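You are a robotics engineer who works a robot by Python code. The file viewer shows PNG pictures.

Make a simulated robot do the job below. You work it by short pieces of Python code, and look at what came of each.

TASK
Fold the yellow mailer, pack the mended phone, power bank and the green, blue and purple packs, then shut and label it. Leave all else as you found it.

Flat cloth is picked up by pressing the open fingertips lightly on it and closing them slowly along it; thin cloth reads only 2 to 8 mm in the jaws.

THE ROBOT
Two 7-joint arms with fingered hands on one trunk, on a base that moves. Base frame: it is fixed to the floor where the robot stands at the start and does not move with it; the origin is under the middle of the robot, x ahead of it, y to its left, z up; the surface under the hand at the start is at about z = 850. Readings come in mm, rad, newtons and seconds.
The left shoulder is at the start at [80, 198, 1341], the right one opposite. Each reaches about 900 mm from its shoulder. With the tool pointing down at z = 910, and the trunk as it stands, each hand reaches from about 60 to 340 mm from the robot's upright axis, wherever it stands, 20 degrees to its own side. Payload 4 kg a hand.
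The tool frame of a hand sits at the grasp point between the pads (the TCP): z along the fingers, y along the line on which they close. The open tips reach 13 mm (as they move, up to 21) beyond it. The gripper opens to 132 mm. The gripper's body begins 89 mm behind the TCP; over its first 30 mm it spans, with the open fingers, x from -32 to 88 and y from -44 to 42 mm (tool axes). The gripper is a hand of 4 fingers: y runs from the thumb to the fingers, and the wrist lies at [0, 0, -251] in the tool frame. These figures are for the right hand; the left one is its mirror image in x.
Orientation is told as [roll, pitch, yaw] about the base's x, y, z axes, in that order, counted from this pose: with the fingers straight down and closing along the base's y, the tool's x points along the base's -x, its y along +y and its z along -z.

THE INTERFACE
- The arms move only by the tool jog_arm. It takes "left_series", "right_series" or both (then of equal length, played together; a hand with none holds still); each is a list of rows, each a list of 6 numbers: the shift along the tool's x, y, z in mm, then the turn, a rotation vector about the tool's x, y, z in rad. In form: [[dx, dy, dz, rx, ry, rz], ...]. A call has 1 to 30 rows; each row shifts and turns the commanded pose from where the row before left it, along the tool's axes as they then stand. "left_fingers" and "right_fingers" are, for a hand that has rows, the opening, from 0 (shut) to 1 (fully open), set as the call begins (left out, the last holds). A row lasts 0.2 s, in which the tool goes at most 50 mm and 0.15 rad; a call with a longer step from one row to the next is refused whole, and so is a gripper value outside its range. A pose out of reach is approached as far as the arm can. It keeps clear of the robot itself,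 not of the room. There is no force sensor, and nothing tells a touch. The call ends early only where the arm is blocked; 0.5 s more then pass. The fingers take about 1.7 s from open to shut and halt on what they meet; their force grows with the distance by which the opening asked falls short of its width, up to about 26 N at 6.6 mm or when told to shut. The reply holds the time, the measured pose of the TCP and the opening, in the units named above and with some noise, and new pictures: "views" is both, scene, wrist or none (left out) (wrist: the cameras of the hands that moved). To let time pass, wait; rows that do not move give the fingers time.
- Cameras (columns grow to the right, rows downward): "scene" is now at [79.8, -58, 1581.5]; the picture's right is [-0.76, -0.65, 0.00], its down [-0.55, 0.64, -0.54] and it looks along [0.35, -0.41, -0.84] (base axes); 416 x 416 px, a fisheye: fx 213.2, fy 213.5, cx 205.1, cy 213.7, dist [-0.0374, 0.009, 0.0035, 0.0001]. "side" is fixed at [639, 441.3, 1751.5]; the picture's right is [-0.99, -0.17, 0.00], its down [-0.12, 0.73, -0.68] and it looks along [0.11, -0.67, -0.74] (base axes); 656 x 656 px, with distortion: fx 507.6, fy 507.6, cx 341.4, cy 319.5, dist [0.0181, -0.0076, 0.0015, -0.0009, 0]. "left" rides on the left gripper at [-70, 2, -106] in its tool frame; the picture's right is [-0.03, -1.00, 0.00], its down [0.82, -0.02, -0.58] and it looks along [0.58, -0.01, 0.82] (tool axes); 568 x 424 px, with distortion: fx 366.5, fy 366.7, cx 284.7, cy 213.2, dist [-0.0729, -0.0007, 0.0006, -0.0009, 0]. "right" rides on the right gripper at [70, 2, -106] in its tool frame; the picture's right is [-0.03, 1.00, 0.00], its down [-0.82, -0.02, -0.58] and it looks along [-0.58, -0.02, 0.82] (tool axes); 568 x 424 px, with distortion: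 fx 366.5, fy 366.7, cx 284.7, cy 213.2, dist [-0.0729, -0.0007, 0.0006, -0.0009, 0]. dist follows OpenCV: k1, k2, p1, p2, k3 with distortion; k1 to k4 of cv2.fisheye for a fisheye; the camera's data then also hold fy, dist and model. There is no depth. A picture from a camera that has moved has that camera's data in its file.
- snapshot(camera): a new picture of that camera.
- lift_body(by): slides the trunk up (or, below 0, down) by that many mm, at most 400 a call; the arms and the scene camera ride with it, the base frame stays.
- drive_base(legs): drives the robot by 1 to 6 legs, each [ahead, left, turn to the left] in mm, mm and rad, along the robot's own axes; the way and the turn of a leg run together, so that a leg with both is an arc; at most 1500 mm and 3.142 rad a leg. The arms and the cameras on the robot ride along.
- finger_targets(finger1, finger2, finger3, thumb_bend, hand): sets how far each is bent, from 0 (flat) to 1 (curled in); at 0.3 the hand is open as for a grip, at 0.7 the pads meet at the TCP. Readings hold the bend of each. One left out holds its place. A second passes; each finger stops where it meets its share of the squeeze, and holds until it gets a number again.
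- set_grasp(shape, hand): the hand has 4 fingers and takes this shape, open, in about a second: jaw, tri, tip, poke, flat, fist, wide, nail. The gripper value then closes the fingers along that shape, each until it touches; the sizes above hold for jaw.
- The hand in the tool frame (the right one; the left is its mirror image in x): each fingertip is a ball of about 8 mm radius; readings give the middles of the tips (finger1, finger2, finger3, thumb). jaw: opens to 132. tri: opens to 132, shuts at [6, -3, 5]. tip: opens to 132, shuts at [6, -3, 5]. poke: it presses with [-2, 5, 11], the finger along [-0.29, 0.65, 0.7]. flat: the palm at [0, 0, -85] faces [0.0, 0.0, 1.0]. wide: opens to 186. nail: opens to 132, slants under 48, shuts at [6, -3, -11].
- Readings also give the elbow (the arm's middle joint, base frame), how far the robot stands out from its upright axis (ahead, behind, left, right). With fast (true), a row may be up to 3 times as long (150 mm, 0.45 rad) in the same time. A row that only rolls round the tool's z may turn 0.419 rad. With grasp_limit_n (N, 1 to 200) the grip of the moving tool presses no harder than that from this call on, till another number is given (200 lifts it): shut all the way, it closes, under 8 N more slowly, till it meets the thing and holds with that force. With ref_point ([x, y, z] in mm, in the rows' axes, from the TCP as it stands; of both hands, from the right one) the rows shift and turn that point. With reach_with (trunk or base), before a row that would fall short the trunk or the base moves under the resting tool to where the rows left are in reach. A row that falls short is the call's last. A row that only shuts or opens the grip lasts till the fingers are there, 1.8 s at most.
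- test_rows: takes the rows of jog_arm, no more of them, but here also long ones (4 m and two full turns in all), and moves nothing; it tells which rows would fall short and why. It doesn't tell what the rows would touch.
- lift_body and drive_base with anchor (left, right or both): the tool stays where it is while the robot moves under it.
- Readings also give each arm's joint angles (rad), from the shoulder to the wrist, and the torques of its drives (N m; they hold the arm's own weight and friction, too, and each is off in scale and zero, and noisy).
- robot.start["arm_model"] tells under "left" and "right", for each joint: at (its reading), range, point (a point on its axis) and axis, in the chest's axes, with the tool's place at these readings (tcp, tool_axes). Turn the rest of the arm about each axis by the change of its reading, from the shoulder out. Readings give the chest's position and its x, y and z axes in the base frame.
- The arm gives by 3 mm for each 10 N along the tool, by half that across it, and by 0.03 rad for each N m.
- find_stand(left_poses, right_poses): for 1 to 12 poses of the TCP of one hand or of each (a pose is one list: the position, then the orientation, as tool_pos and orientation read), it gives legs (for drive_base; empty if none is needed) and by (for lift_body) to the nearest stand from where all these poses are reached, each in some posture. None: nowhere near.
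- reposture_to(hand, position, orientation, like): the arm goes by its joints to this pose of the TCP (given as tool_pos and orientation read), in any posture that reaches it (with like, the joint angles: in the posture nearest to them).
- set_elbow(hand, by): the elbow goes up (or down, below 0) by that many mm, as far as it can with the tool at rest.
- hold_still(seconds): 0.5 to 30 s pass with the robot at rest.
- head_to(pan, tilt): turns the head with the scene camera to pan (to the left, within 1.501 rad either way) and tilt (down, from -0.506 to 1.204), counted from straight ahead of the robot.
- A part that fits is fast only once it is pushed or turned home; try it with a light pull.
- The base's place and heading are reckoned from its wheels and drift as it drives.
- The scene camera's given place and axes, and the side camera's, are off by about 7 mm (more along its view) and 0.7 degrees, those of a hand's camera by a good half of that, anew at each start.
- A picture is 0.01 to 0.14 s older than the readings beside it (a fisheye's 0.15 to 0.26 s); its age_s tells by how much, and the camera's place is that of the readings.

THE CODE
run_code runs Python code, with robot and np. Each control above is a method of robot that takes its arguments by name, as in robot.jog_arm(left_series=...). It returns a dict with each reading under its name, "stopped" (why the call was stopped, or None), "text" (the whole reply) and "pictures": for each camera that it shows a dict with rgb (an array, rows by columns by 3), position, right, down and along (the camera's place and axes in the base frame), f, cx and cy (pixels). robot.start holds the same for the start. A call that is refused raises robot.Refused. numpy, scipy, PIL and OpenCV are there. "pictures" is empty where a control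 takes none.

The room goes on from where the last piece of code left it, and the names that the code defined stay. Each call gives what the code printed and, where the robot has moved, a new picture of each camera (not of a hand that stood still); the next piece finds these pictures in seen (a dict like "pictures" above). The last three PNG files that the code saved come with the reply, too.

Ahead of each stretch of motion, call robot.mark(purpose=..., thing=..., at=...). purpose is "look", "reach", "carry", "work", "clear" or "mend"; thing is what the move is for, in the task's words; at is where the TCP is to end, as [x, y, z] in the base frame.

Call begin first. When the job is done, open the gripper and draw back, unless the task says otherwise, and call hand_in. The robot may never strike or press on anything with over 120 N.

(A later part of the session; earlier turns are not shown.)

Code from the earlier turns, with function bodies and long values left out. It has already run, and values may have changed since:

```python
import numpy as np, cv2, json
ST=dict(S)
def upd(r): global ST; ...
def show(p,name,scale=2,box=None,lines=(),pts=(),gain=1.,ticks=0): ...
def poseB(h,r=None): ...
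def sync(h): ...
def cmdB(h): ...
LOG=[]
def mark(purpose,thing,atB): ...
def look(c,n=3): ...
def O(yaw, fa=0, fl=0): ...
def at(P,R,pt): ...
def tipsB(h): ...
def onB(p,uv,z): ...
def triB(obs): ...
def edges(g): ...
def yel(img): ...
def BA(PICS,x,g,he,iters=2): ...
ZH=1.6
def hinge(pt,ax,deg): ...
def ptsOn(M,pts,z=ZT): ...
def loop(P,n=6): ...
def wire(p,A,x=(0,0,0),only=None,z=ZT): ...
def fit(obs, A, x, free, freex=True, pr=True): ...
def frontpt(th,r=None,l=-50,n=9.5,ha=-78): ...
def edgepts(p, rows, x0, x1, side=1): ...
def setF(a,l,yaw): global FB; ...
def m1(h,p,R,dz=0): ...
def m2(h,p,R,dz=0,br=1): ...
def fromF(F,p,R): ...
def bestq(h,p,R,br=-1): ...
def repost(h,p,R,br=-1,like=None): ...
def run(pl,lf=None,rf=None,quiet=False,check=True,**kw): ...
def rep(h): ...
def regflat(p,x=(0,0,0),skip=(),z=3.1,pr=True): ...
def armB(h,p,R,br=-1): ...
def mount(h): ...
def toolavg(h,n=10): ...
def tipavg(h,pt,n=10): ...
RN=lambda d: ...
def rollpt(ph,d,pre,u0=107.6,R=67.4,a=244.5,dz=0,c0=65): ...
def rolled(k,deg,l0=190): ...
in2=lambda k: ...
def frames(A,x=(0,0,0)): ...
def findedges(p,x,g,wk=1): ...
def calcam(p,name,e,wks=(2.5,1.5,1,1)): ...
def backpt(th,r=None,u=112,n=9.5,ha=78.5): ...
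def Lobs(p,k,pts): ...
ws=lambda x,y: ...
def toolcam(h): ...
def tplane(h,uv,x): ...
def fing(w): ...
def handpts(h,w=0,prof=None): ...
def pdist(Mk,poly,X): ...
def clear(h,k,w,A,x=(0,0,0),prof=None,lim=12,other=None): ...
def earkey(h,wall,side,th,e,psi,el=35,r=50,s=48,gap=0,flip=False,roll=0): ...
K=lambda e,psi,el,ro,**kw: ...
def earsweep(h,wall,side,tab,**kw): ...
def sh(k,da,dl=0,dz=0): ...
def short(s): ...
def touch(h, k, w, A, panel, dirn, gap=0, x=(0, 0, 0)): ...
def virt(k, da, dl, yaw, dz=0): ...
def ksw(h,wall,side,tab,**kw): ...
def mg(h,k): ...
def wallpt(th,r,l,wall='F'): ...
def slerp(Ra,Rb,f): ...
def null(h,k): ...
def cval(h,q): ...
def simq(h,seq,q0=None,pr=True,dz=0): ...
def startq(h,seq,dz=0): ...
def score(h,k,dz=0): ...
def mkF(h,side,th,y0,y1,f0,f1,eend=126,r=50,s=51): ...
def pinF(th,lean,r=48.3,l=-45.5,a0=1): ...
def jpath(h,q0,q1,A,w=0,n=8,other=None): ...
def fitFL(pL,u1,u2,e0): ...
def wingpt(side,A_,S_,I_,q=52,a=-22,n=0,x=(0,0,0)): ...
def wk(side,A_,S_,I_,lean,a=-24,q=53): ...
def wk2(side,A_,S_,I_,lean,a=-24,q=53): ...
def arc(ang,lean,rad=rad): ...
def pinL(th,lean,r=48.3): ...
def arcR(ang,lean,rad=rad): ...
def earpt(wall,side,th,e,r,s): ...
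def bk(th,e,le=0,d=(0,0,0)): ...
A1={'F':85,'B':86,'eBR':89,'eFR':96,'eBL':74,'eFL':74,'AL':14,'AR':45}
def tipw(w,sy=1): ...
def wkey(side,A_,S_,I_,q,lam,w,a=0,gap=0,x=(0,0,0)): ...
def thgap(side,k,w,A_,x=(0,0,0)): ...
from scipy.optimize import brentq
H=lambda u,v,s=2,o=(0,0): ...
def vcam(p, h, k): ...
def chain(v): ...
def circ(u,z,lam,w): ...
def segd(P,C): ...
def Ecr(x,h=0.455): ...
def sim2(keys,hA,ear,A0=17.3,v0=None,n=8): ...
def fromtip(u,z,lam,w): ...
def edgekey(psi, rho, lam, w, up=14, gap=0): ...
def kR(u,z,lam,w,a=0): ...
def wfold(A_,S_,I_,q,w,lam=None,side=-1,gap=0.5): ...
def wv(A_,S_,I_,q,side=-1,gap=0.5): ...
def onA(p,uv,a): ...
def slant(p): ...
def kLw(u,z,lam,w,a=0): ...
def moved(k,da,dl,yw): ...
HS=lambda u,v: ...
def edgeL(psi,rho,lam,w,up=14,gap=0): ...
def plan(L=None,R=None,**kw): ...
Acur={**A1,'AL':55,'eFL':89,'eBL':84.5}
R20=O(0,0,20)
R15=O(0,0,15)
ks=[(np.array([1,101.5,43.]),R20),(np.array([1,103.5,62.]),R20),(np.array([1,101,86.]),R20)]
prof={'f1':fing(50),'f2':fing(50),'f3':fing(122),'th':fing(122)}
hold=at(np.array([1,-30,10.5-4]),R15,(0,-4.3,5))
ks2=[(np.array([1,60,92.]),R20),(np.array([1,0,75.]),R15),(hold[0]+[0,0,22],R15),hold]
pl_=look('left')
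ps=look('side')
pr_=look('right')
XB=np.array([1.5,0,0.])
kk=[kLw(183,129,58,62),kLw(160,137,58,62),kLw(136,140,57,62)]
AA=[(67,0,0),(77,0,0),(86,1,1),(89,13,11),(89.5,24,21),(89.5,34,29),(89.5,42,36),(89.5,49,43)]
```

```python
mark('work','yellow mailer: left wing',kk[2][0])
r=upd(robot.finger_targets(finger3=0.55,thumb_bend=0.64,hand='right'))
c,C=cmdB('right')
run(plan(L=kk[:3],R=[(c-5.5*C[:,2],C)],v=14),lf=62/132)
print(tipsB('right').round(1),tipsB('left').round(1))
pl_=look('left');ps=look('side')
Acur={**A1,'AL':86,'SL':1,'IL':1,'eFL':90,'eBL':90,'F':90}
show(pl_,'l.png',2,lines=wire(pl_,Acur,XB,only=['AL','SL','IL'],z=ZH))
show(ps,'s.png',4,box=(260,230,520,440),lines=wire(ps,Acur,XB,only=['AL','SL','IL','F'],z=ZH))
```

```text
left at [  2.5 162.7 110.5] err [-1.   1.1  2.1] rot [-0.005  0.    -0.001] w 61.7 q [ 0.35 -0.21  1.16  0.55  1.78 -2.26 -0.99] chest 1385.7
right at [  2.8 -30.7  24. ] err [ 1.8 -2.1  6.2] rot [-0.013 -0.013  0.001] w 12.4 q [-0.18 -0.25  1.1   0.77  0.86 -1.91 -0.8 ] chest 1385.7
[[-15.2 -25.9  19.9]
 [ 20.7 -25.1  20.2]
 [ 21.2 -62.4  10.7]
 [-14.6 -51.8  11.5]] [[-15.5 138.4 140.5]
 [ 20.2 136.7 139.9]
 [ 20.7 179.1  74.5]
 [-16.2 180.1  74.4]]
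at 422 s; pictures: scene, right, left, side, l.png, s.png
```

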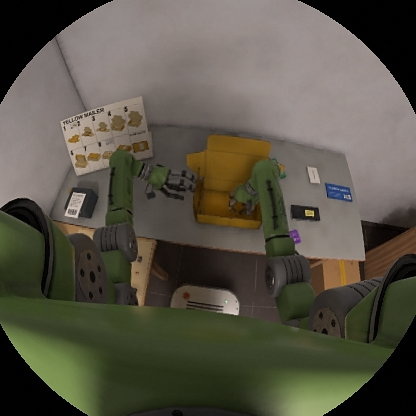

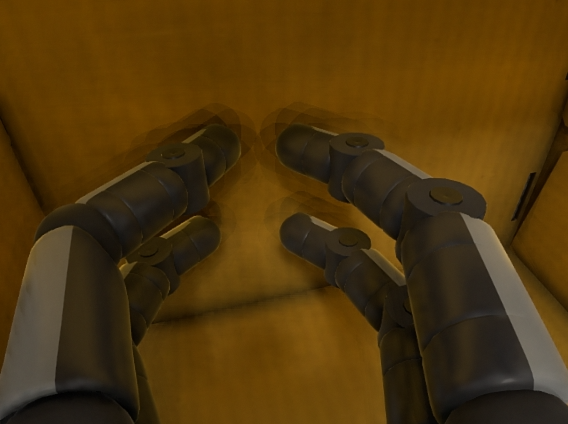

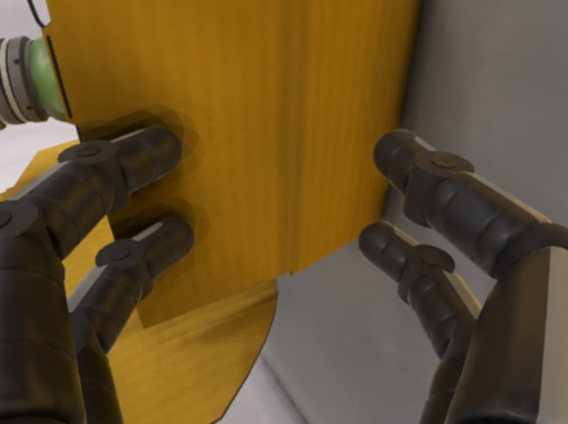

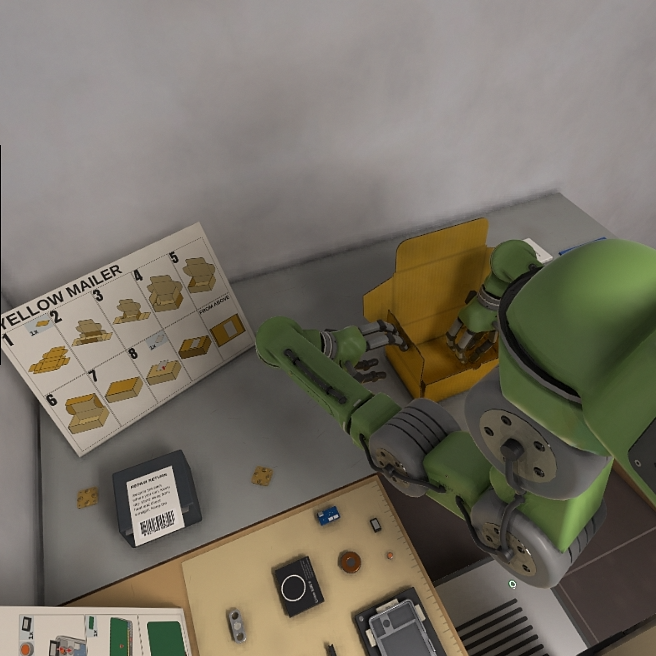

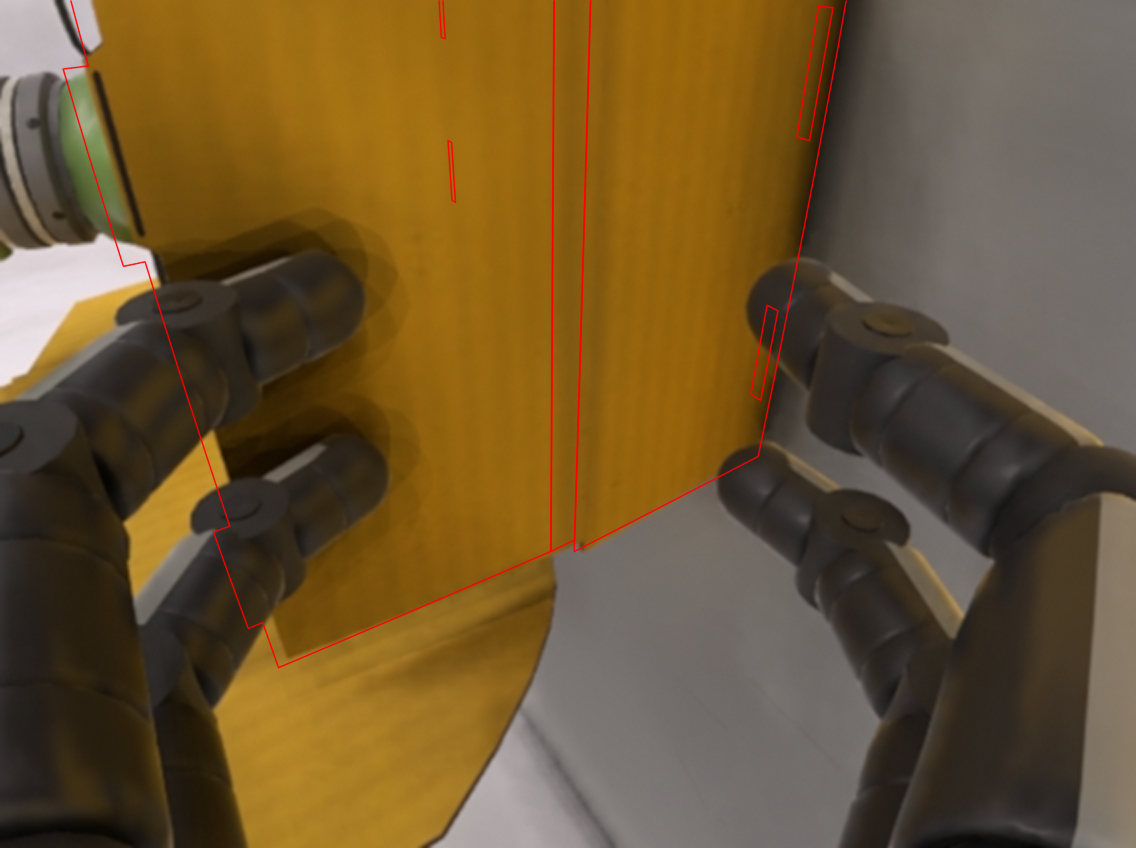

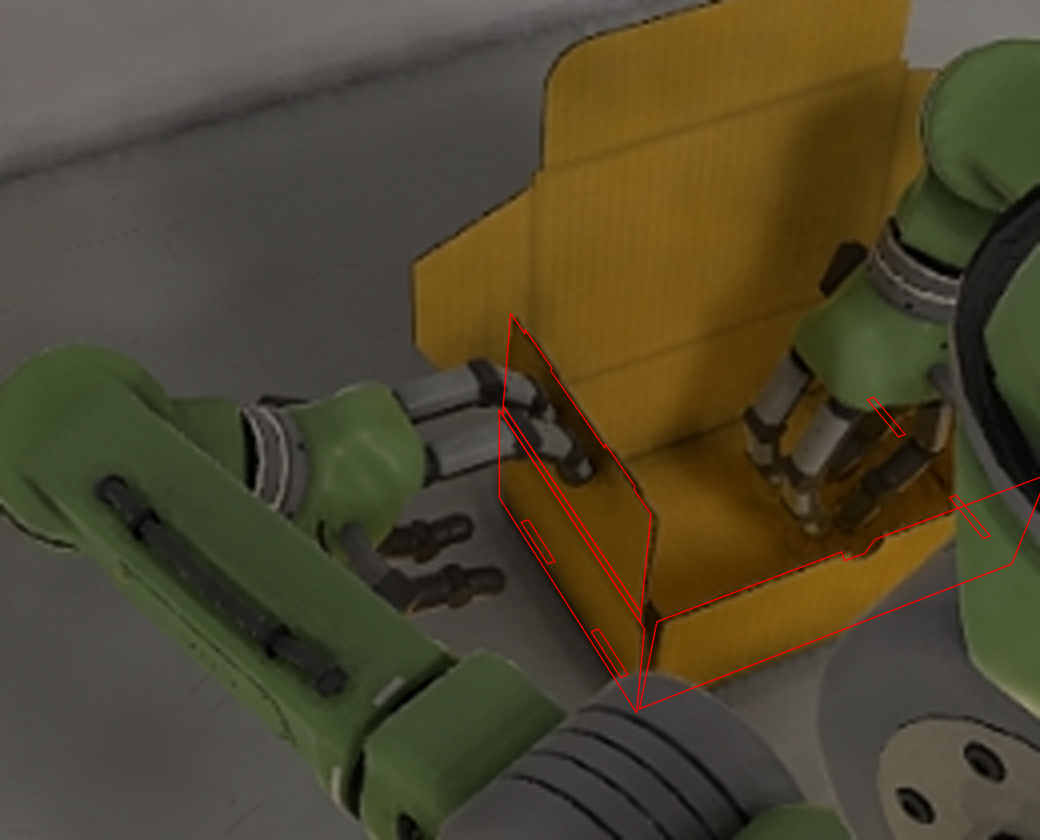

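```python
pr_=look('right')
obs=[(pl_,'IL',(70.6,279.4),H(287,657)),(pl_,'AL',(78,197),H(583,551)),(pl_,'IL',(-27,282.5),H(135,243)),(pl_,'IL',(-55,282.5),H(85,72)),
     (pl_,'base',((-76,119.5),(76,119.5)),H(812,170)),(pl_,'base',((-76,119.5),(76,119.5)),H(840,20))]
A2,x2=fit(obs,Acur,XB,['AL','SL'])
show(pl_,'l.png',2,lines=wire(pl_,A2,x2,only=['AL','SL','IL'],z=ZH))
show(pr_,'r.png',2,lines=wire(pr_,A2,x2,only=['AL','SL','eFL','eBL','base'],z=ZH),gain=1.5)
```

```text
x [-3.8 -2.1 -2.2] {'AL': 77.5, 'SL': 16.0} res [-3.  -3.9  2.1  4.   0.1  7.6 -3.6 -4.4 -2.4 -0.9]
at 422 s; pictures: l.png, r.png
```

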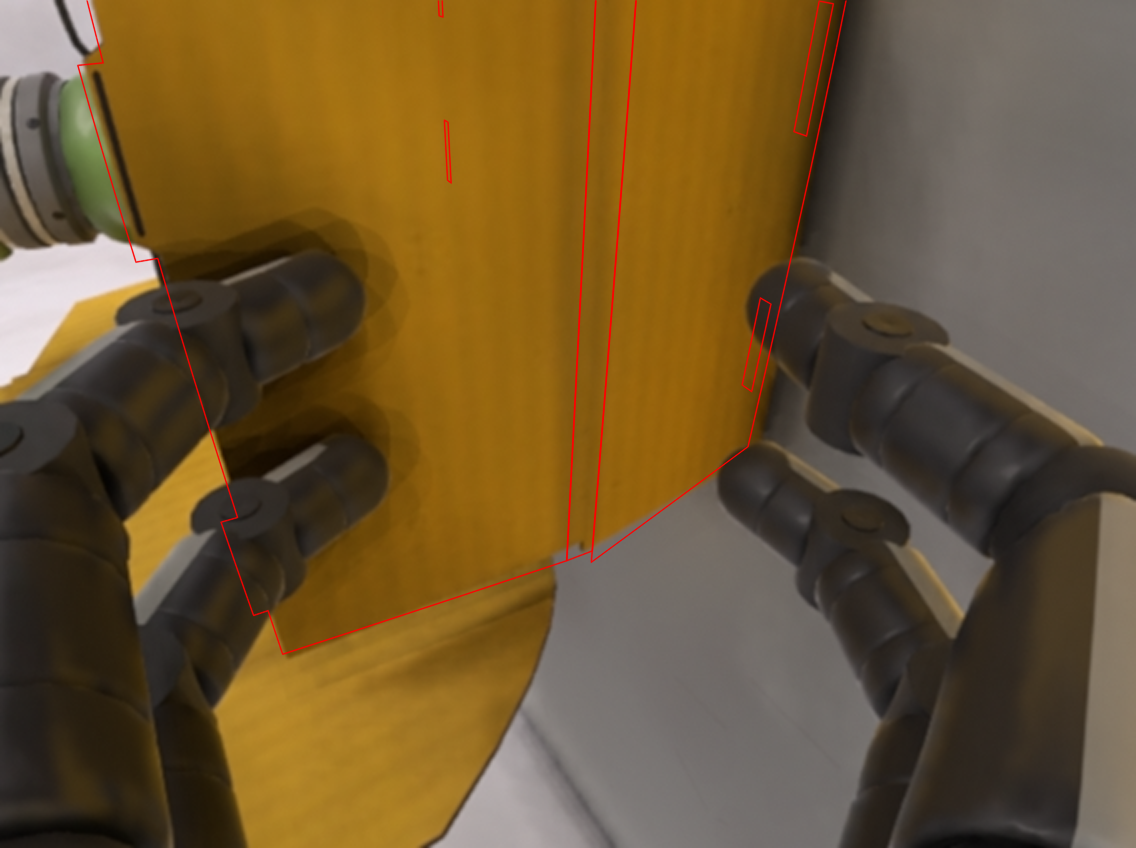

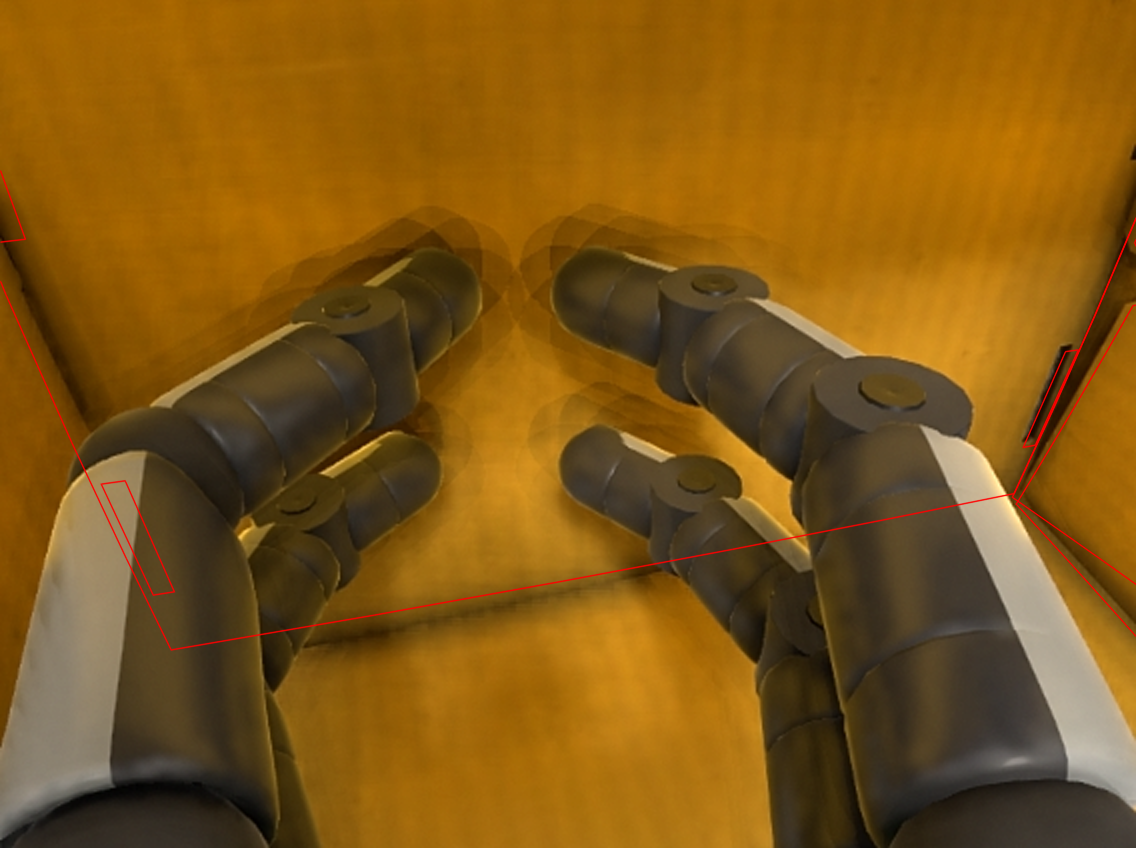

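```python
zo=0.3
obs=[(pl_,'IL',(70.6,279.4,zo),H(287,657)),(pl_,'AL',(78,197,zo),H(583,551)),(pl_,'IL',(-27,282.5,zo),H(135,243)),(pl_,'IL',(-55,282.5,zo),H(85,72)),
     (pl_,'AL',((-76,119.5,zo),(76,119.5,zo)),H(812,170)),(pl_,'AL',((-76,119.5,zo),(76,119.5,zo)),H(840,20)),(pl_,'AL',((78,119.5,zo),(78,197,zo)),H(700,490))]
A2,x2=fit(obs,Acur,XB,['AL'])
A2,x2=fit(obs,Acur,XB,['AL','SL'])
print(onB(pr_,H(1066,346),3),onB(pr_,H(1028,441),3),onB(pr_,H(340,642),3),onB(pr_,H(660,570),3),onB(pr_,H(85,420),3),onB(pr_,H(5,255),3))
show(ps,'s.png',6,box=(350,280,520,420),lines=wire(ps,{**Acur,'AL':85},XB,only=['AL','SL','IL','F','B','Lid','dL'],z=ZH),gain=1.4)
```

```text
x [ 7.6 -1.2  2.4] {'AL': 88.1} res [ -6.2   1.9  -4.5   1.6  -7.8   7.2 -11.5  -1.5   0.2  -2.1   1.8]
x [-1.2 -4.1 -1.2] {'AL': 78.1, 'SL': 16.4} res [-3.6 -3.6  3.7  5.5 -1.1  7.1 -4.6 -3.5 -1.9 -1.1 -2.5]
[[ 23.44083982 108.95056966   3.        ]] [[ 54.8493932  109.30332524   3.        ]] [[ 75.73608194 -86.08475425   3.        ]] [[74.02186034 -2.43706713  3.        ]] [[   1.8012829  -117.22523452    3.        ]] [[ -30.62965082 -117.59023715    3.        ]]
at 422 s; pictures: s.png
```

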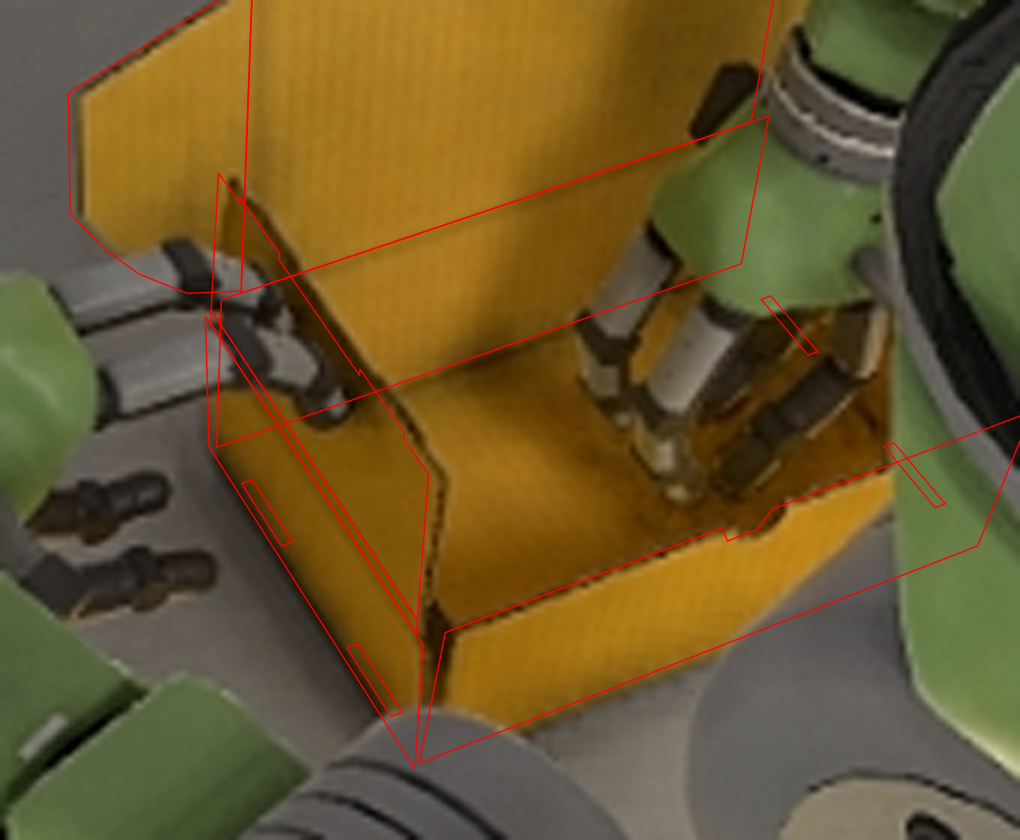

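```python
XB=np.array([0.,-3,0.])
kk=[]
for args in [(89,13,11,52,62,56),(89.5,24,21,51,62,53),(89.5,34,29,50,62,None),(89.5,42,36,49,62,None),(89.5,49,43,48,62,None)]:
    kk.append(wfold(*args,side=+1))
kk=[(k[0]+[0,1.0,0],k[1]) for k in kk]
mark('work','yellow mailer: left inner wall',kk[-1][0])
run(plan(L=kk,v=13))
print(tipsB('left').round(1))
pl_=look('left');ps=look('side')
Acur={**A1,'AL':89.5,'SL':49,'IL':43,'eFL':90,'eBL':90,'F':90}
show(pl_,'l.png',2,lines=wire(pl_,Acur,XB,only=['AL','SL','IL'],z=ZH))
show(ps,'s.png',6,box=(350,280,520,420),lines=wire(ps,Acur,XB,only=['AL','SL','IL','F'],z=ZH),gain=1.4)
```

```text
(89, 24) lam 56 [  0. 131. 109.] [21.5 73. ]
(89.5, 45) lam 53 [  0. 113. 101.] [ 6.  66.4]
(89.5, 63) lam 47 [  0. 103.  92.] [ 0.5 59.8]
(89.5, 78) lam 40 [  0. 100.  84.] [ 0.5 54.6]
(89.5, 92) lam 36 [ 0. 98. 73.] [ 0.5 46.2]
left at [-0.7 97.7 73.9] err [-1.9  0.1  1. ] rot [-0.002 -0.001  0.   ] w 62.6 q [ 0.05 -0.35  1.2   0.78  1.29 -2.   -0.89] chest 1385.6
[[-18.7  61.   93. ]
 [ 17.4  62.8  93.6]
 [ 17.5 126.   46.3]
 [-19.4 126.9  46.5]]
at 424 s; pictures: scene, left, side, l.png, s.png
```

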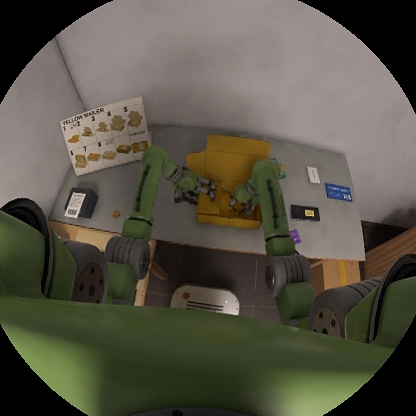

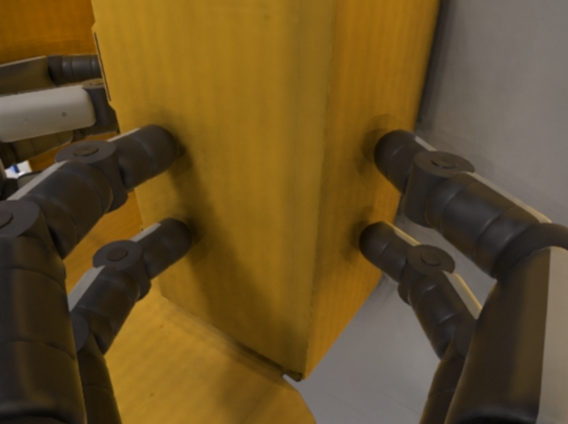

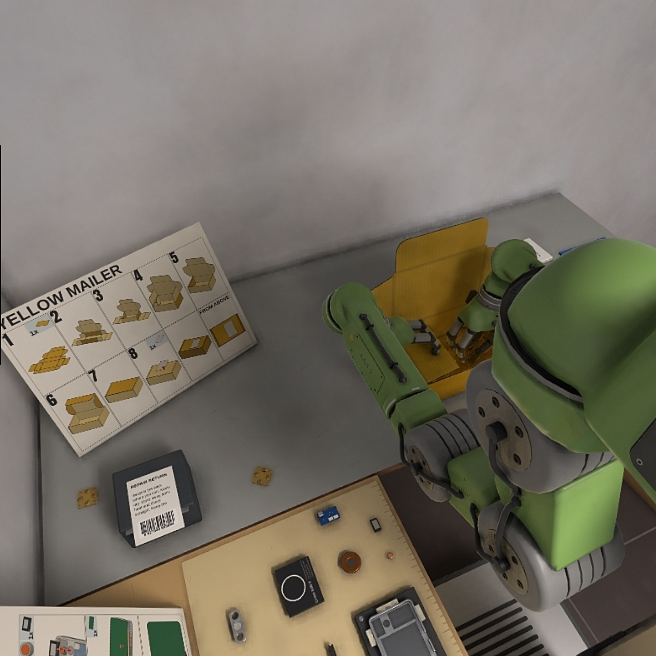

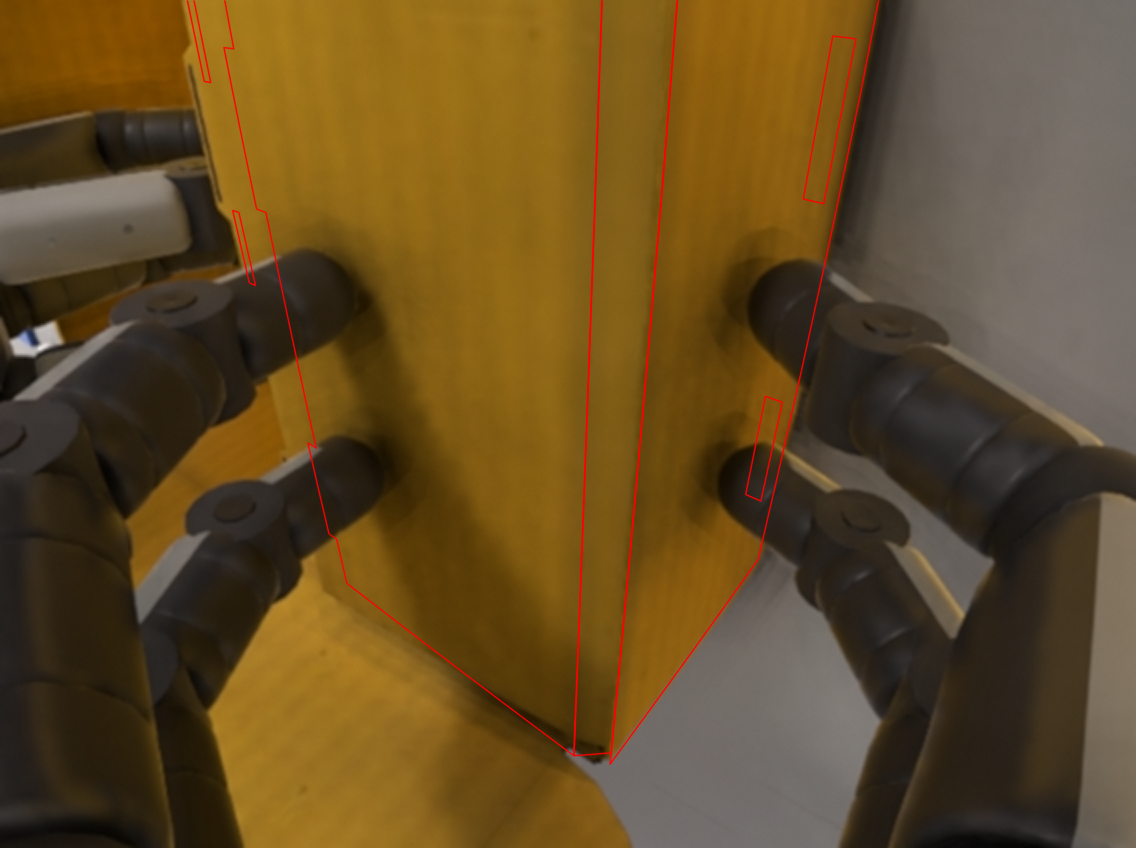

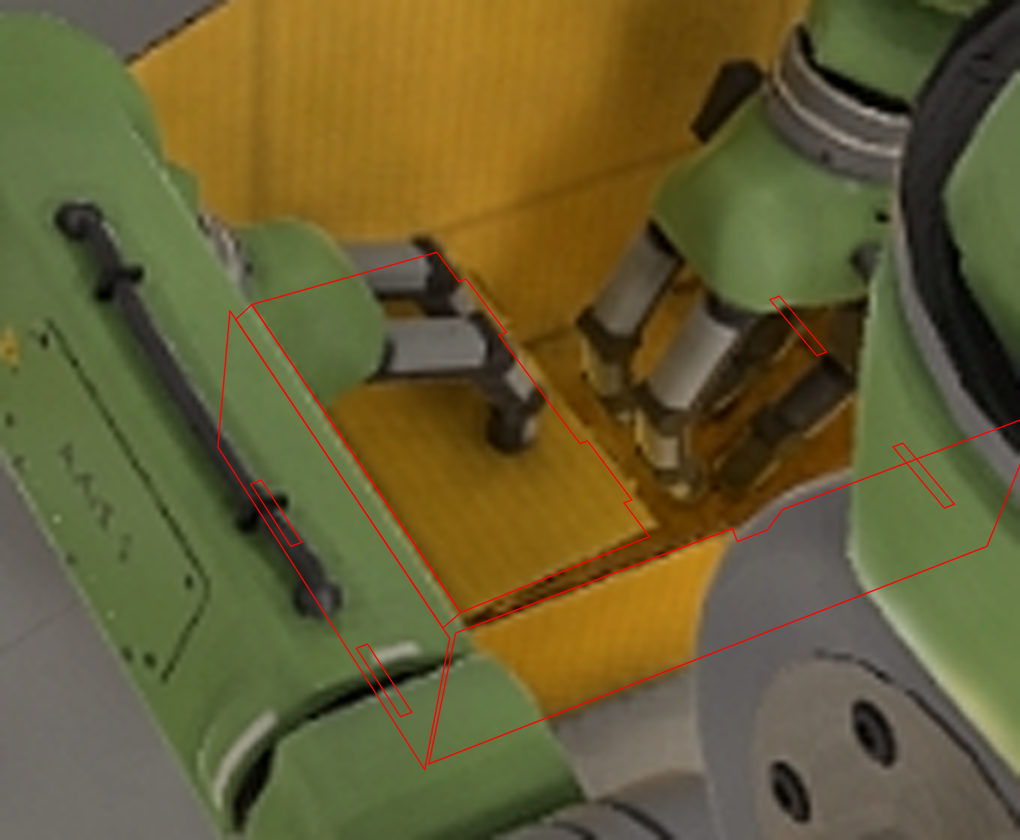

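```python
Ab={**A1,'eFL':90,'eBL':90,'F':90,'AL':89.5}
cand=[(89.5,56,50,47,55),(89.5,61,54,46,50),(89.5,65,59,46,46),(89.5,70,64,46,40),(89.5,74,70,46,34),(89.5,76,78,47,28),(89.5,76,85,48,22)]
kc=[]
for c_ in cand:
    k=wfold(*c_,side=+1);kc.append(k)
    print('   ',clear('left',k,c_[4],{**Ab,'SL':c_[1],'IL':c_[2]},XB,other=(poseB('right'),16)))
```

```text
(89.5, 106) lam 27 [ 0. 97. 68.] [ 0.5 47.2]
    AL:f3.0 -0.8, IL:f1.0 -0.3, eBL:f3.0 2.1, eFL:th.0 2.1
(89.5, 115) lam 0 [ 0. 98. 78.] [ 4.7 72.5]
    IL:f1.0 -0.1, AL:f3.0 3.4, SL:f3.0.25 6.4, eBL:f3.0 6.5, eFL:th.0 6.9, HAND f2.1-f2.2 36
(89.5, 124) lam 0 [ 0. 98. 70.] [ 2.5 65. ]
    IL:f1.0 0.1, AL:f3.0 1.3, eBL:f3.0 4.3, eFL:th.0 4.3, SL:f3.0.5 6.9, HAND f2.1.25-f2.2 36
(89.5, 134) lam 0 [ 0. 98. 62.] [-0.2 57.1]
    AL:f3.0 -1.5, IL:f1.0 0.4, eBL:f3.0 1.5, eFL:th.0 1.5, SL:f3.0.75 7.5, HAND f2.1.5-f2.2 36
(89.5, 144) lam 0 [  0. 100.  55.] [-1.7 50. ]
    AL:f3.0 -3.0, eBL:f3.0 -0.1, eFL:th.0 -0.1, IL:f1.0 0.6, SL:f3.1.25 9.0, HAND f2.2-f2.2 37
(89.5, 154) lam 0 [  0. 102.  48.] [-2.2 43.2]
    AL:f3.0 -3.5, eBL:f3.0 -0.7, eFL:th.0 -0.7, IL:f1.0 0.8, SL:f3.1.25 11.2, HAND f2.2-f2.2 38
(89.5, 161) lam 0 [  0. 104.  44.] [-3.7 39. ]
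    AL:f3.0 -5.0, eBL:f3.0 -2.2, eFL:th.0 -2.2, IL:f1.0 0.9, HAND f2.2-f2.2 39
at 424 s; pictures: none, as the robot has not moved
```

```python
def wl(A_,S_,I_,q,lam,gap=0.5):
    w=brentq(lambda w:thgap(1,wkey(1,A_,S_,I_,q,lam,w,x=XB),w,A_,XB)[0]-gap,0,100)
    k=wkey(1,A_,S_,I_,q,lam,w,x=XB);k=(k[0]+[1.5,-0.3,-1.2],k[1])
    print((A_,S_+I_),'lam',lam,'w %.0f'%w,k[0].round(1),'|',clear('left',k,w,{**Ab,'SL':S_,'IL':I_},XB,other=(poseB('right'),16)))
    return k,w
steps=[wl(89.5,56,50,47,26),wl(89.5,65,59,46,16),wl(89.5,73,69,47,12),wl(89.5,76,80,48,12),wl(89.5,76,86,48,12)]
```

```text
(89.5, 106) lam 26 w 54 [ 1.5 96.7 67.8] | IL:f1.0 -1.2, AL:f3.0 0.1, eBL:f3.0 3.0, eFL:th.0 3.0
(89.5, 124) lam 16 w 46 [ 1.5 97.7 59.9] | IL:f1.0 -0.9, AL:f3.0 0.1, eBL:f3.0 3.0, eFL:th.0 3.0
(89.5, 142) lam 12 w 39 [  1.5 100.6  48.5] | IL:f1.0 -0.6, AL:f3.0 0.1, eBL:f3.0 2.9, eFL:th.0 2.9
(89.5, 156) lam 12 w 31 [  1.5 104.6  40.2] | IL:f1.0 -0.3, AL:f3.0 0.1, eBL:f3.0 2.9, eFL:th.0 2.9
(89.5, 162) lam 12 w 26 [  1.5 106.7  37.9] | IL:f1.0 -0.2, AL:f3.0 0.1, eBL:f3.0 2.8, eFL:th.0 2.8
at 424 s; pictures: none, as the robot has not moved
```

```python
mark('work','yellow mailer: left inner wall',steps[3][0][0])
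for k,w in steps[:4]:
    run(plan(L=[k],v=12,ease=False),lf=(w+0.5)/132,quiet=True)
    print(w,tipsB('left').round(0).tolist())
rep('left')
pl_=look('left');ps=look('side');pr_=look('right')
Acur={**Ab,'SL':76,'IL':80}
show(pl_,'l.png',2,lines=wire(pl_,Acur,XB,only=['AL','SL','IL'],z=ZH))
show(pr_,'r.png',2,lines=wire(pr_,Acur,XB+[0,-3,0],only=['IL','base'],z=ZH),gain=1.5)
show(ps,'s.png',6,box=(350,280,520,420),lines=wire(ps,Acur,XB,only=['AL','SL','IL','F'],z=ZH),gain=1.4)
```

```text
54.275603616774674 [[-19.0, 67.0, 79.0], [18.0, 66.0, 79.0], [17.0, 123.0, 51.0], [-20.0, 123.0, 50.0]]
46.22641515183413 [[-20.0, 67.0, 68.0], [18.0, 67.0, 68.0], [17.0, 123.0, 52.0], [-20.0, 123.0, 51.0]]
38.737148640587044 [[-19.0, 75.0, 53.0], [17.0, 76.0, 52.0], [17.0, 124.0, 42.0], [-20.0, 125.0, 42.0]]
30.710784781569764 [[-20.0, 87.0, 45.0], [17.0, 87.0, 44.0], [17.0, 123.0, 37.0], [-20.0, 124.0, 36.0]]
left at [ -0.8 105.8  43. ] err [-2.3  1.3  2.8] rot [ 0.001 -0.001  0.002] w 32.1 q [-0.17 -0.31  1.19  0.79  0.86 -1.99 -0.7 ] chest 1385.6
at 428 s; pictures: scene, left, side, l.png, r.png, s.png
```

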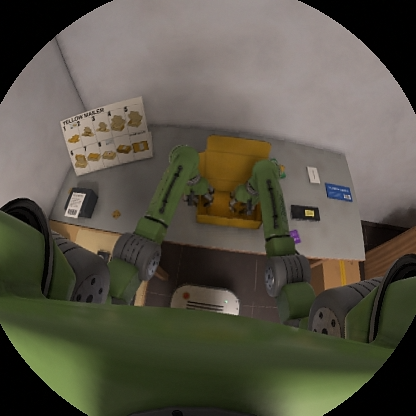

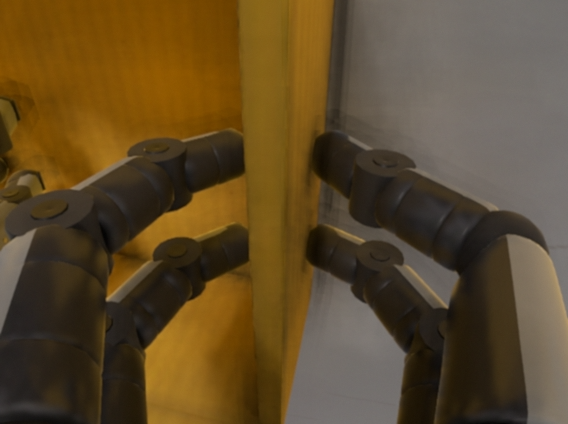

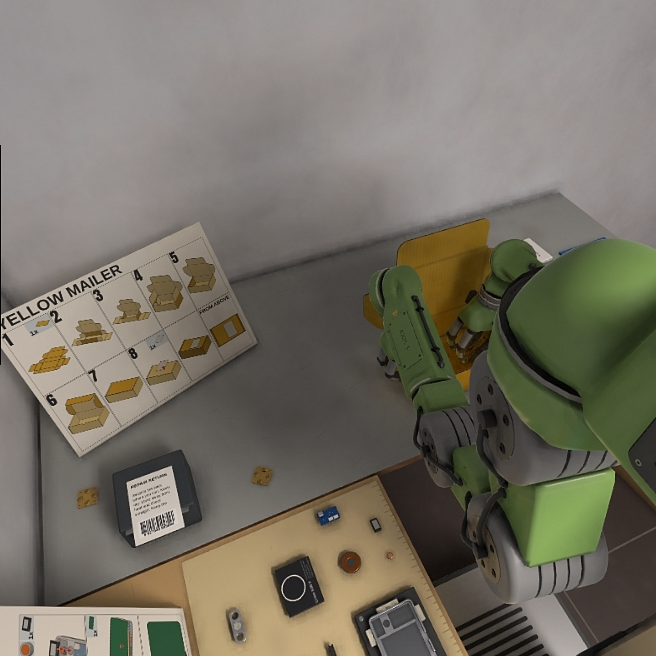

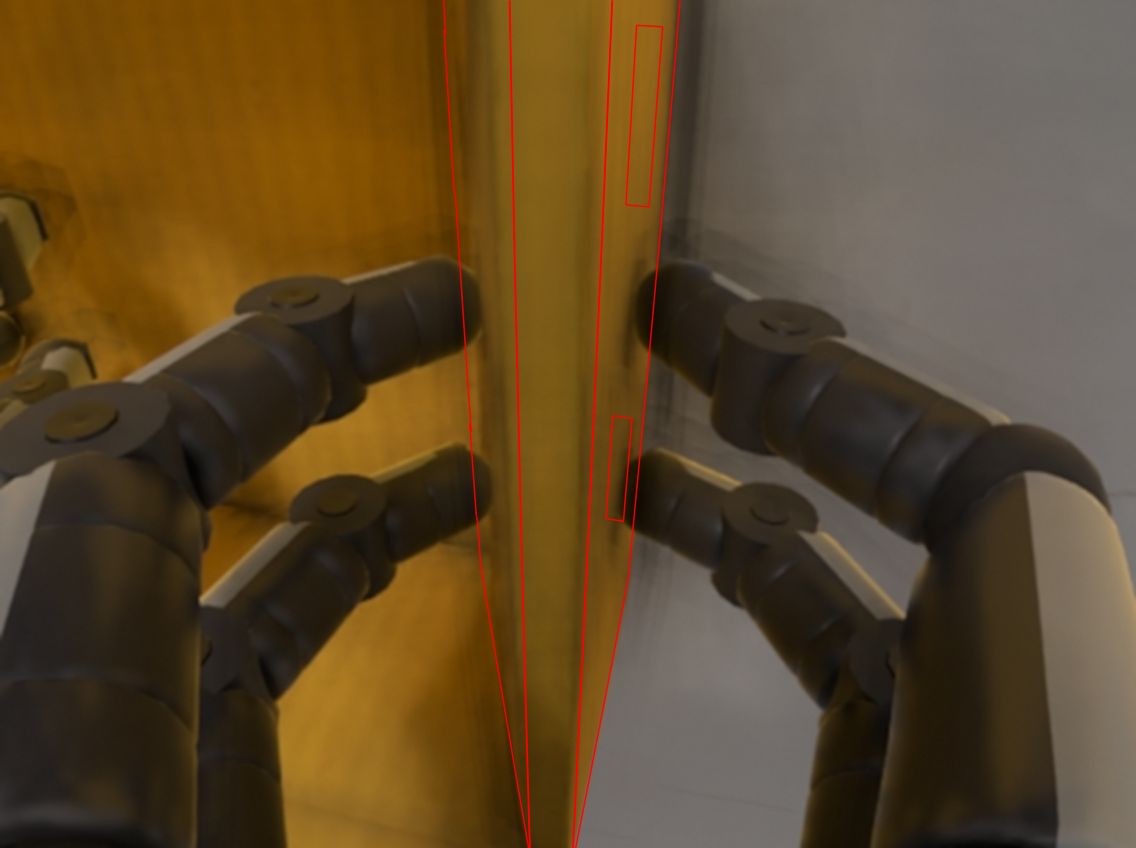

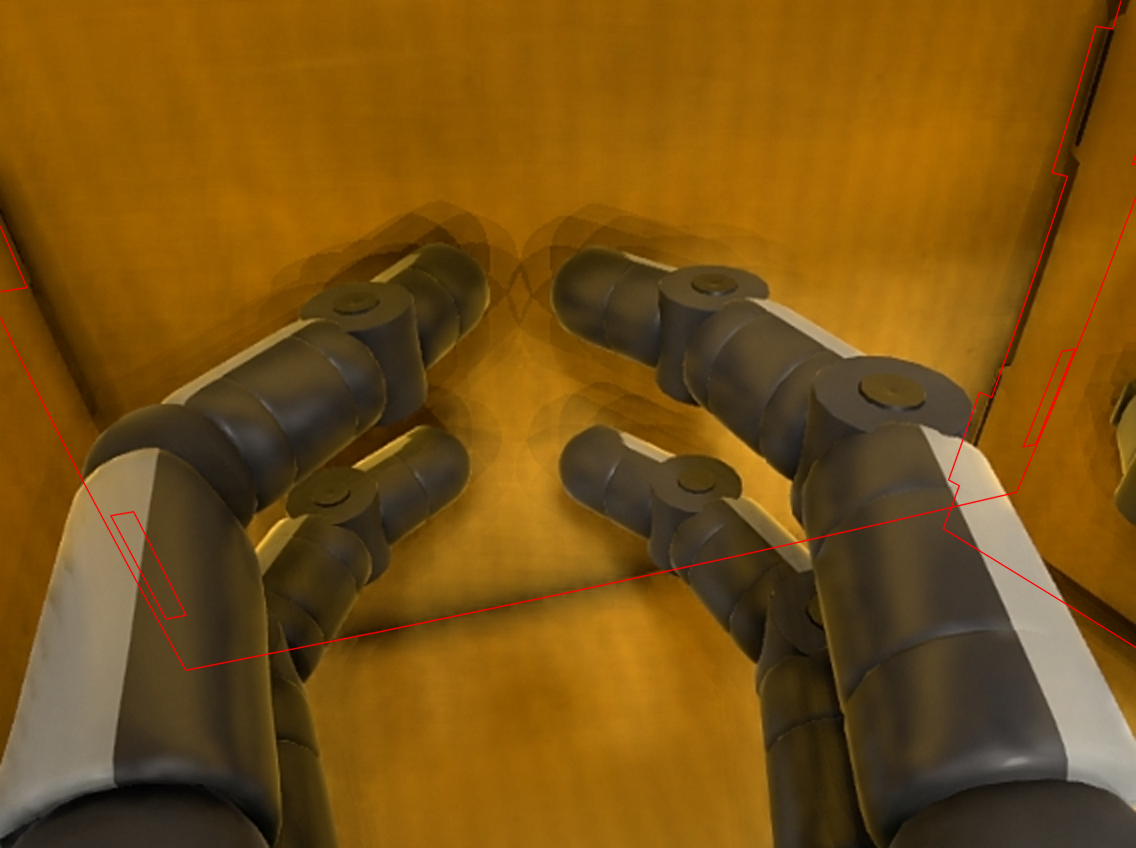

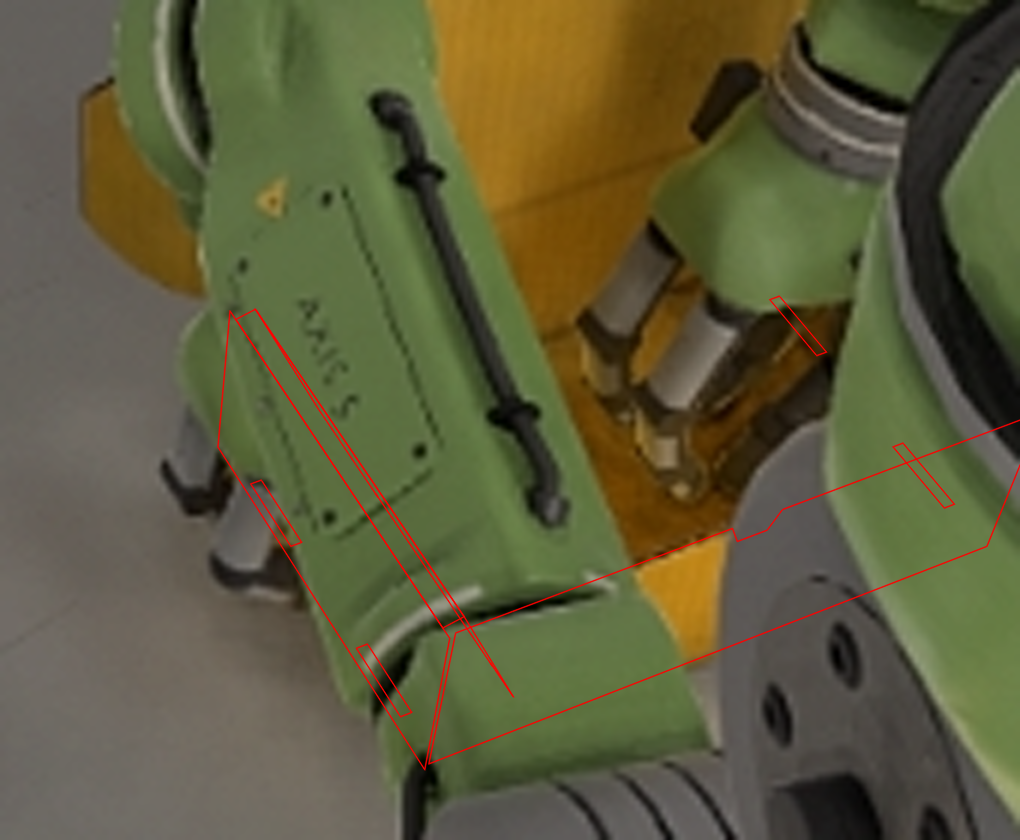

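```python
XB=np.array([0.,-4,0.])
RLp=O(180,22,-12)
k1=at(np.array([-8,106.3,29.]),RLp,(0,0,5));k2=at(np.array([-8,112.5,26.]),RLp,(0,0,5))
print(k1[0],clear('left',k1,22,{**Ab,'SL':72,'IL':94},XB,other=(poseB('right'),16)))
print(k2[0],clear('left',k2,10,{**Ab,'SL':66,'IL':112},XB,other=(poseB('right'),16)))
simq('left',[k1,k2])
RRp=O(0,3,25)
for dz in (15,0,-18):
    kp=at(np.array([44,112+XB[1]-3,83+8+dz]),RRp,(0,-4.3,5))
    print(kp[0].round(1),clear('right',kp,0,{**Ab,'SL':66,'IL':112},XB+[0,-3,0],other=(k2,10),lim=20))
    simq('right',[kp])
for i,r in enumerate(LOG[-45:-8]):
    print(i,r['time'],r['left_tool_pos'],r['left_orientation'],r['left_gripper_width'],r['right_tool_pos'],r['right_orientation'],r['right_gripper_width'])
```

```text
[ -9.83768496 107.26679862  33.54842989] IL:f1.0 -2.5, AL:th.0 -0.9, eFL:th.0 1.8, eBL:f3.0 3.1, base:th.0 10.1, table:th.0 10.7
[ -9.83768496 113.46679862  30.54842989] IL:f2.0 -3.1, AL:th.0 -0.6, eFL:th.0 2.1, eBL:f2.0 3.3, base:th.0 8.7, SL:f1.2.5 8.8, table:th.0 8.9
left margin 0.51 0.51 
   body 148 146 
   end [-0.22 -0.65  1.08  1.23  0.53 -1.49 -0.91]
[ 43.7 106.8 112.3] SL:th.0 12.4, IL:th.0 13.3, Lid:f3.0 14.6, dL:f3.0 14.6, AL:th.0 18.5, T:wrist 18.9, eBL:th.0 19.9, HAND th.0.5-f2.2.25 23
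right margin 0.55 
   body 197 
   end [-0.37 -0.01  1.11  0.64  0.99 -1.87 -0.61]
[ 43.7 106.8  97.3] IL:th.0 -1.4, SL:th.0 -1.3, AL:th.0 5.8, eBL:th.0 6.8, Lid:f3.0 13.2, dL:f3.0 13.2, T:wrist 15.7, B:f3.0 15.7, HAND th.0.75-f2.2 18
right margin 0.59 
   body 197 
   end [-0.37  0.    1.07  0.64  0.97 -1.83 -0.64]
[ 43.7 106.8  79.3] AL:f2.0 -6.7, IL:th.0 -6.0, SL:f2.0 -5.4, eBL:f2.0 -3.0, T:wrist 11.1, B:f3.0 11.6, Lid:f3.0.75 11.7, HAND th.0.5-f2.1.25 12, dL:f2.0.25 12.8
right margin 0.60 
   body 198 
   end [-0.37  0.01  1.02  0.64  0.95 -1.78 -0.68]
0 341.9 [682.0, -237.5, 881.1] [-0.011, -0.003, 1.991] 8.5 [345.8, -394.8, 933.3] [1.009, -0.006, -1.124] 0.0
1 344.1 [679.6, -238.1, 880.9] [-0.005, 0.002, 1.993] 8.5 [304.9, -414.2, 886.1] [1.011, -0.003, -1.123] 0.0
2 345.7 [685.1, -236.4, 881.4] [-0.008, 0.003, 1.995] 8.8 [326.8, -408.3, 893.6] [1.011, -0.003, -1.123] 0.0
3 347.9 [685.4, -236.6, 881.6] [-0.008, 0.003, 1.995] 8.8 [381.0, -380.8, 941.9] [1.007, -0.005, -1.123] 29.5
4 350.7 [685.3, -236.8, 866.0] [-0.008, 0.001, 1.992] 9.3 [441.8, -353.5, 959.9] [0.993, -0.005, -1.125] 61.8
5 352.9 [687.2, -236.8, 864.5] [-0.009, 0.001, 1.992] 9.6 [495.7, -324.8, 922.8] [0.634, -0.004, -1.122] 62.4
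6 355.6 [687.2, -236.8, 864.7] [-0.008, -0.001, 1.992] 9.7 [497.8, -324.4, 921.2] [-0.001, 0.002, -1.123] 44.3
7 356.9 [686.1, -235.2, 865.9] [-0.009, -0.001, 1.992] 9.9 [489.4, -327.9, 904.2] [-0.01, -0.001, -1.125] 29.8
8 358.0 [686.4, -235.0, 865.8] [-0.008, -0.001, 1.992] 9.9 [484.0, -330.8, 898.0] [-0.01, -0.003, -1.125] 21.2
9 359.8 [686.8, -235.9, 865.2] [-0.008, 0.001, 1.994] 9.9 [483.1, -331.9, 890.8] [-0.001, -0.001, -1.125] 20.2
10 362.1 [686.8, -236.0, 865.2] [-0.008, -0.001, 1.992] 9.9 [496.0, -324.8, 905.0] [-0.003, 0.001, -1.125] 60.6
11 363.5 [686.9, -236.2, 865.3] [-0.008, -0.001, 1.992] 9.8 [488.8, -328.1, 889.1] [-0.003, 0.001, -1.127] 35.3
12 365.3 [686.7, -236.3, 865.5] [-0.009, -0.002, 1.99] 9.5 [477.7, -332.9, 879.0] [-0.008, 0.002, -1.125] 10.9
13 366.3 [686.7, -236.4, 865.4] [-0.003, 0.0, 1.993] 9.2 [475.0, -333.5, 878.3] [0.0, 0.004, -1.124] 9.5
14 367.4 [685.7, -235.0, 865.9] [-0.005, 0.002, 1.995] 9.0 [473.7, -334.5, 873.5] [0.006, -0.008, -1.122] 11.6
15 369.3 [685.9, -235.3, 865.8] [-0.006, -0.002, 1.996] 9.0 [491.2, -327.9, 886.4] [-0.004, 0.002, -1.125] 49.2
16 370.7 [685.9, -235.3, 865.8] [-0.006, -0.002, 1.996] 9.0 [486.7, -329.4, 878.0] [0.105, -0.001, -1.126] 30.0
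17 372.7 [686.1, -235.4, 865.8] [-0.006, 0.0, 1.996] 9.0 [478.9, -333.9, 873.6] [0.206, -0.007, -1.122] 14.4
18 374.5 [686.0, -234.8, 865.8] [-0.005, 0.0, 1.994] 9.0 [477.2, -335.5, 871.5] [0.446, -0.007, -1.126] 14.9
19 375.6 [687.0, -235.1, 866.1] [-0.005, 0.002, 1.995] 9.0 [475.6, -334.8, 871.0] [0.462, -0.012, -1.128] 16.6
20 376.5 [687.0, -235.6, 865.6] [-0.008, -0.003, 1.994] 9.1 [475.8, -334.3, 872.4] [0.378, -0.01, -1.121] 15.7
21 377.9 [685.3, -236.0, 864.6] [-0.006, -0.002, 1.994] 9.1 [484.1, -329.1, 875.2] [0.049, -0.001, -1.127] 34.9
22 379.8 [685.0, -236.3, 864.5] [-0.006, -0.003, 1.994] 9.4 [475.2, -322.3, 878.9] [0.171, -0.349, -1.152] 22.2
23 381.9 [685.0, -236.4, 864.5] [-0.007, -0.003, 1.992] 9.5 [470.2, -325.3, 879.0] [0.197, -0.377, -1.163] 6.9
24 384.5 [677.4, -242.4, 959.8] [0.031, -0.002, 2.016] 25.3 [468.8, -326.4, 876.2] [0.201, -0.377, -1.165] 6.9
25 386.9 [502.2, -366.7, 956.2] [0.49, 0.091, 2.042] 0.0 [468.6, -326.4, 876.2] [0.201, -0.377, -1.165] 6.9
26 388.5 [501.1, -371.3, 946.1] [0.44, 0.049, 2.027] 0.0 [468.7, -327.6, 875.4] [0.201, -0.383, -1.164] 7.2
27 389.8 [501.1, -371.3, 945.6] [0.439, 0.051, 2.028] 0.0 [468.7, -327.3, 875.1] [0.203, -0.385, -1.166] 7.5
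28 391.2 [500.2, -371.4, 941.7] [0.443, 0.055, 2.028] 0.0 [468.3, -326.7, 874.1] [0.205, -0.387, -1.165] 7.1
29 392.6 [504.2, -370.1, 937.1] [0.449, 0.05, 2.028] 0.0 [468.4, -326.7, 874.0] [0.205, -0.387, -1.164] 7.2
30 394.5 [503.7, -370.6, 936.9] [0.448, 0.052, 2.029] 0.0 [470.6, -325.4, 877.8] [0.202, -0.381, -1.163] 27.0
31 397.1 [511.9, -361.7, 963.5] [0.435, 0.046, 2.026] 0.0 [469.9, -329.2, 876.3] [0.202, -0.377, -1.164] 27.0
32 399.9 [584.2, -265.9, 987.0] [0.519, 0.044, 2.008] 14.3 [468.3, -326.3, 876.7] [0.201, -0.378, -1.164] 8.3
33 402.6 [700.1, -190.2, 979.7] [0.766, 0.002, 2.101] 14.3 [411.3, -353.7, 877.5] [0.201, -0.374, -1.053] 8.4
34 406.7 [771.5, -131.6, 882.8] [1.013, 0.0, 2.128] 14.3 [596.3, -240.9, 888.3] [0.33, -0.004, -1.016] 124.7
35 410.4 [730.9, -157.0, 925.2] [1.013, 0.0, 2.129] 14.3 [596.6, -240.7, 887.8] [0.326, -0.01, -1.018] 76.9
36 412.9 [704.5, -172.9, 950.1] [1.013, 0.0, 2.129] 13.9 [596.6, -240.7, 887.9] [0.328, -0.01, -1.018] 76.9
at 428 s; pictures: none, as the robot has not moved
```

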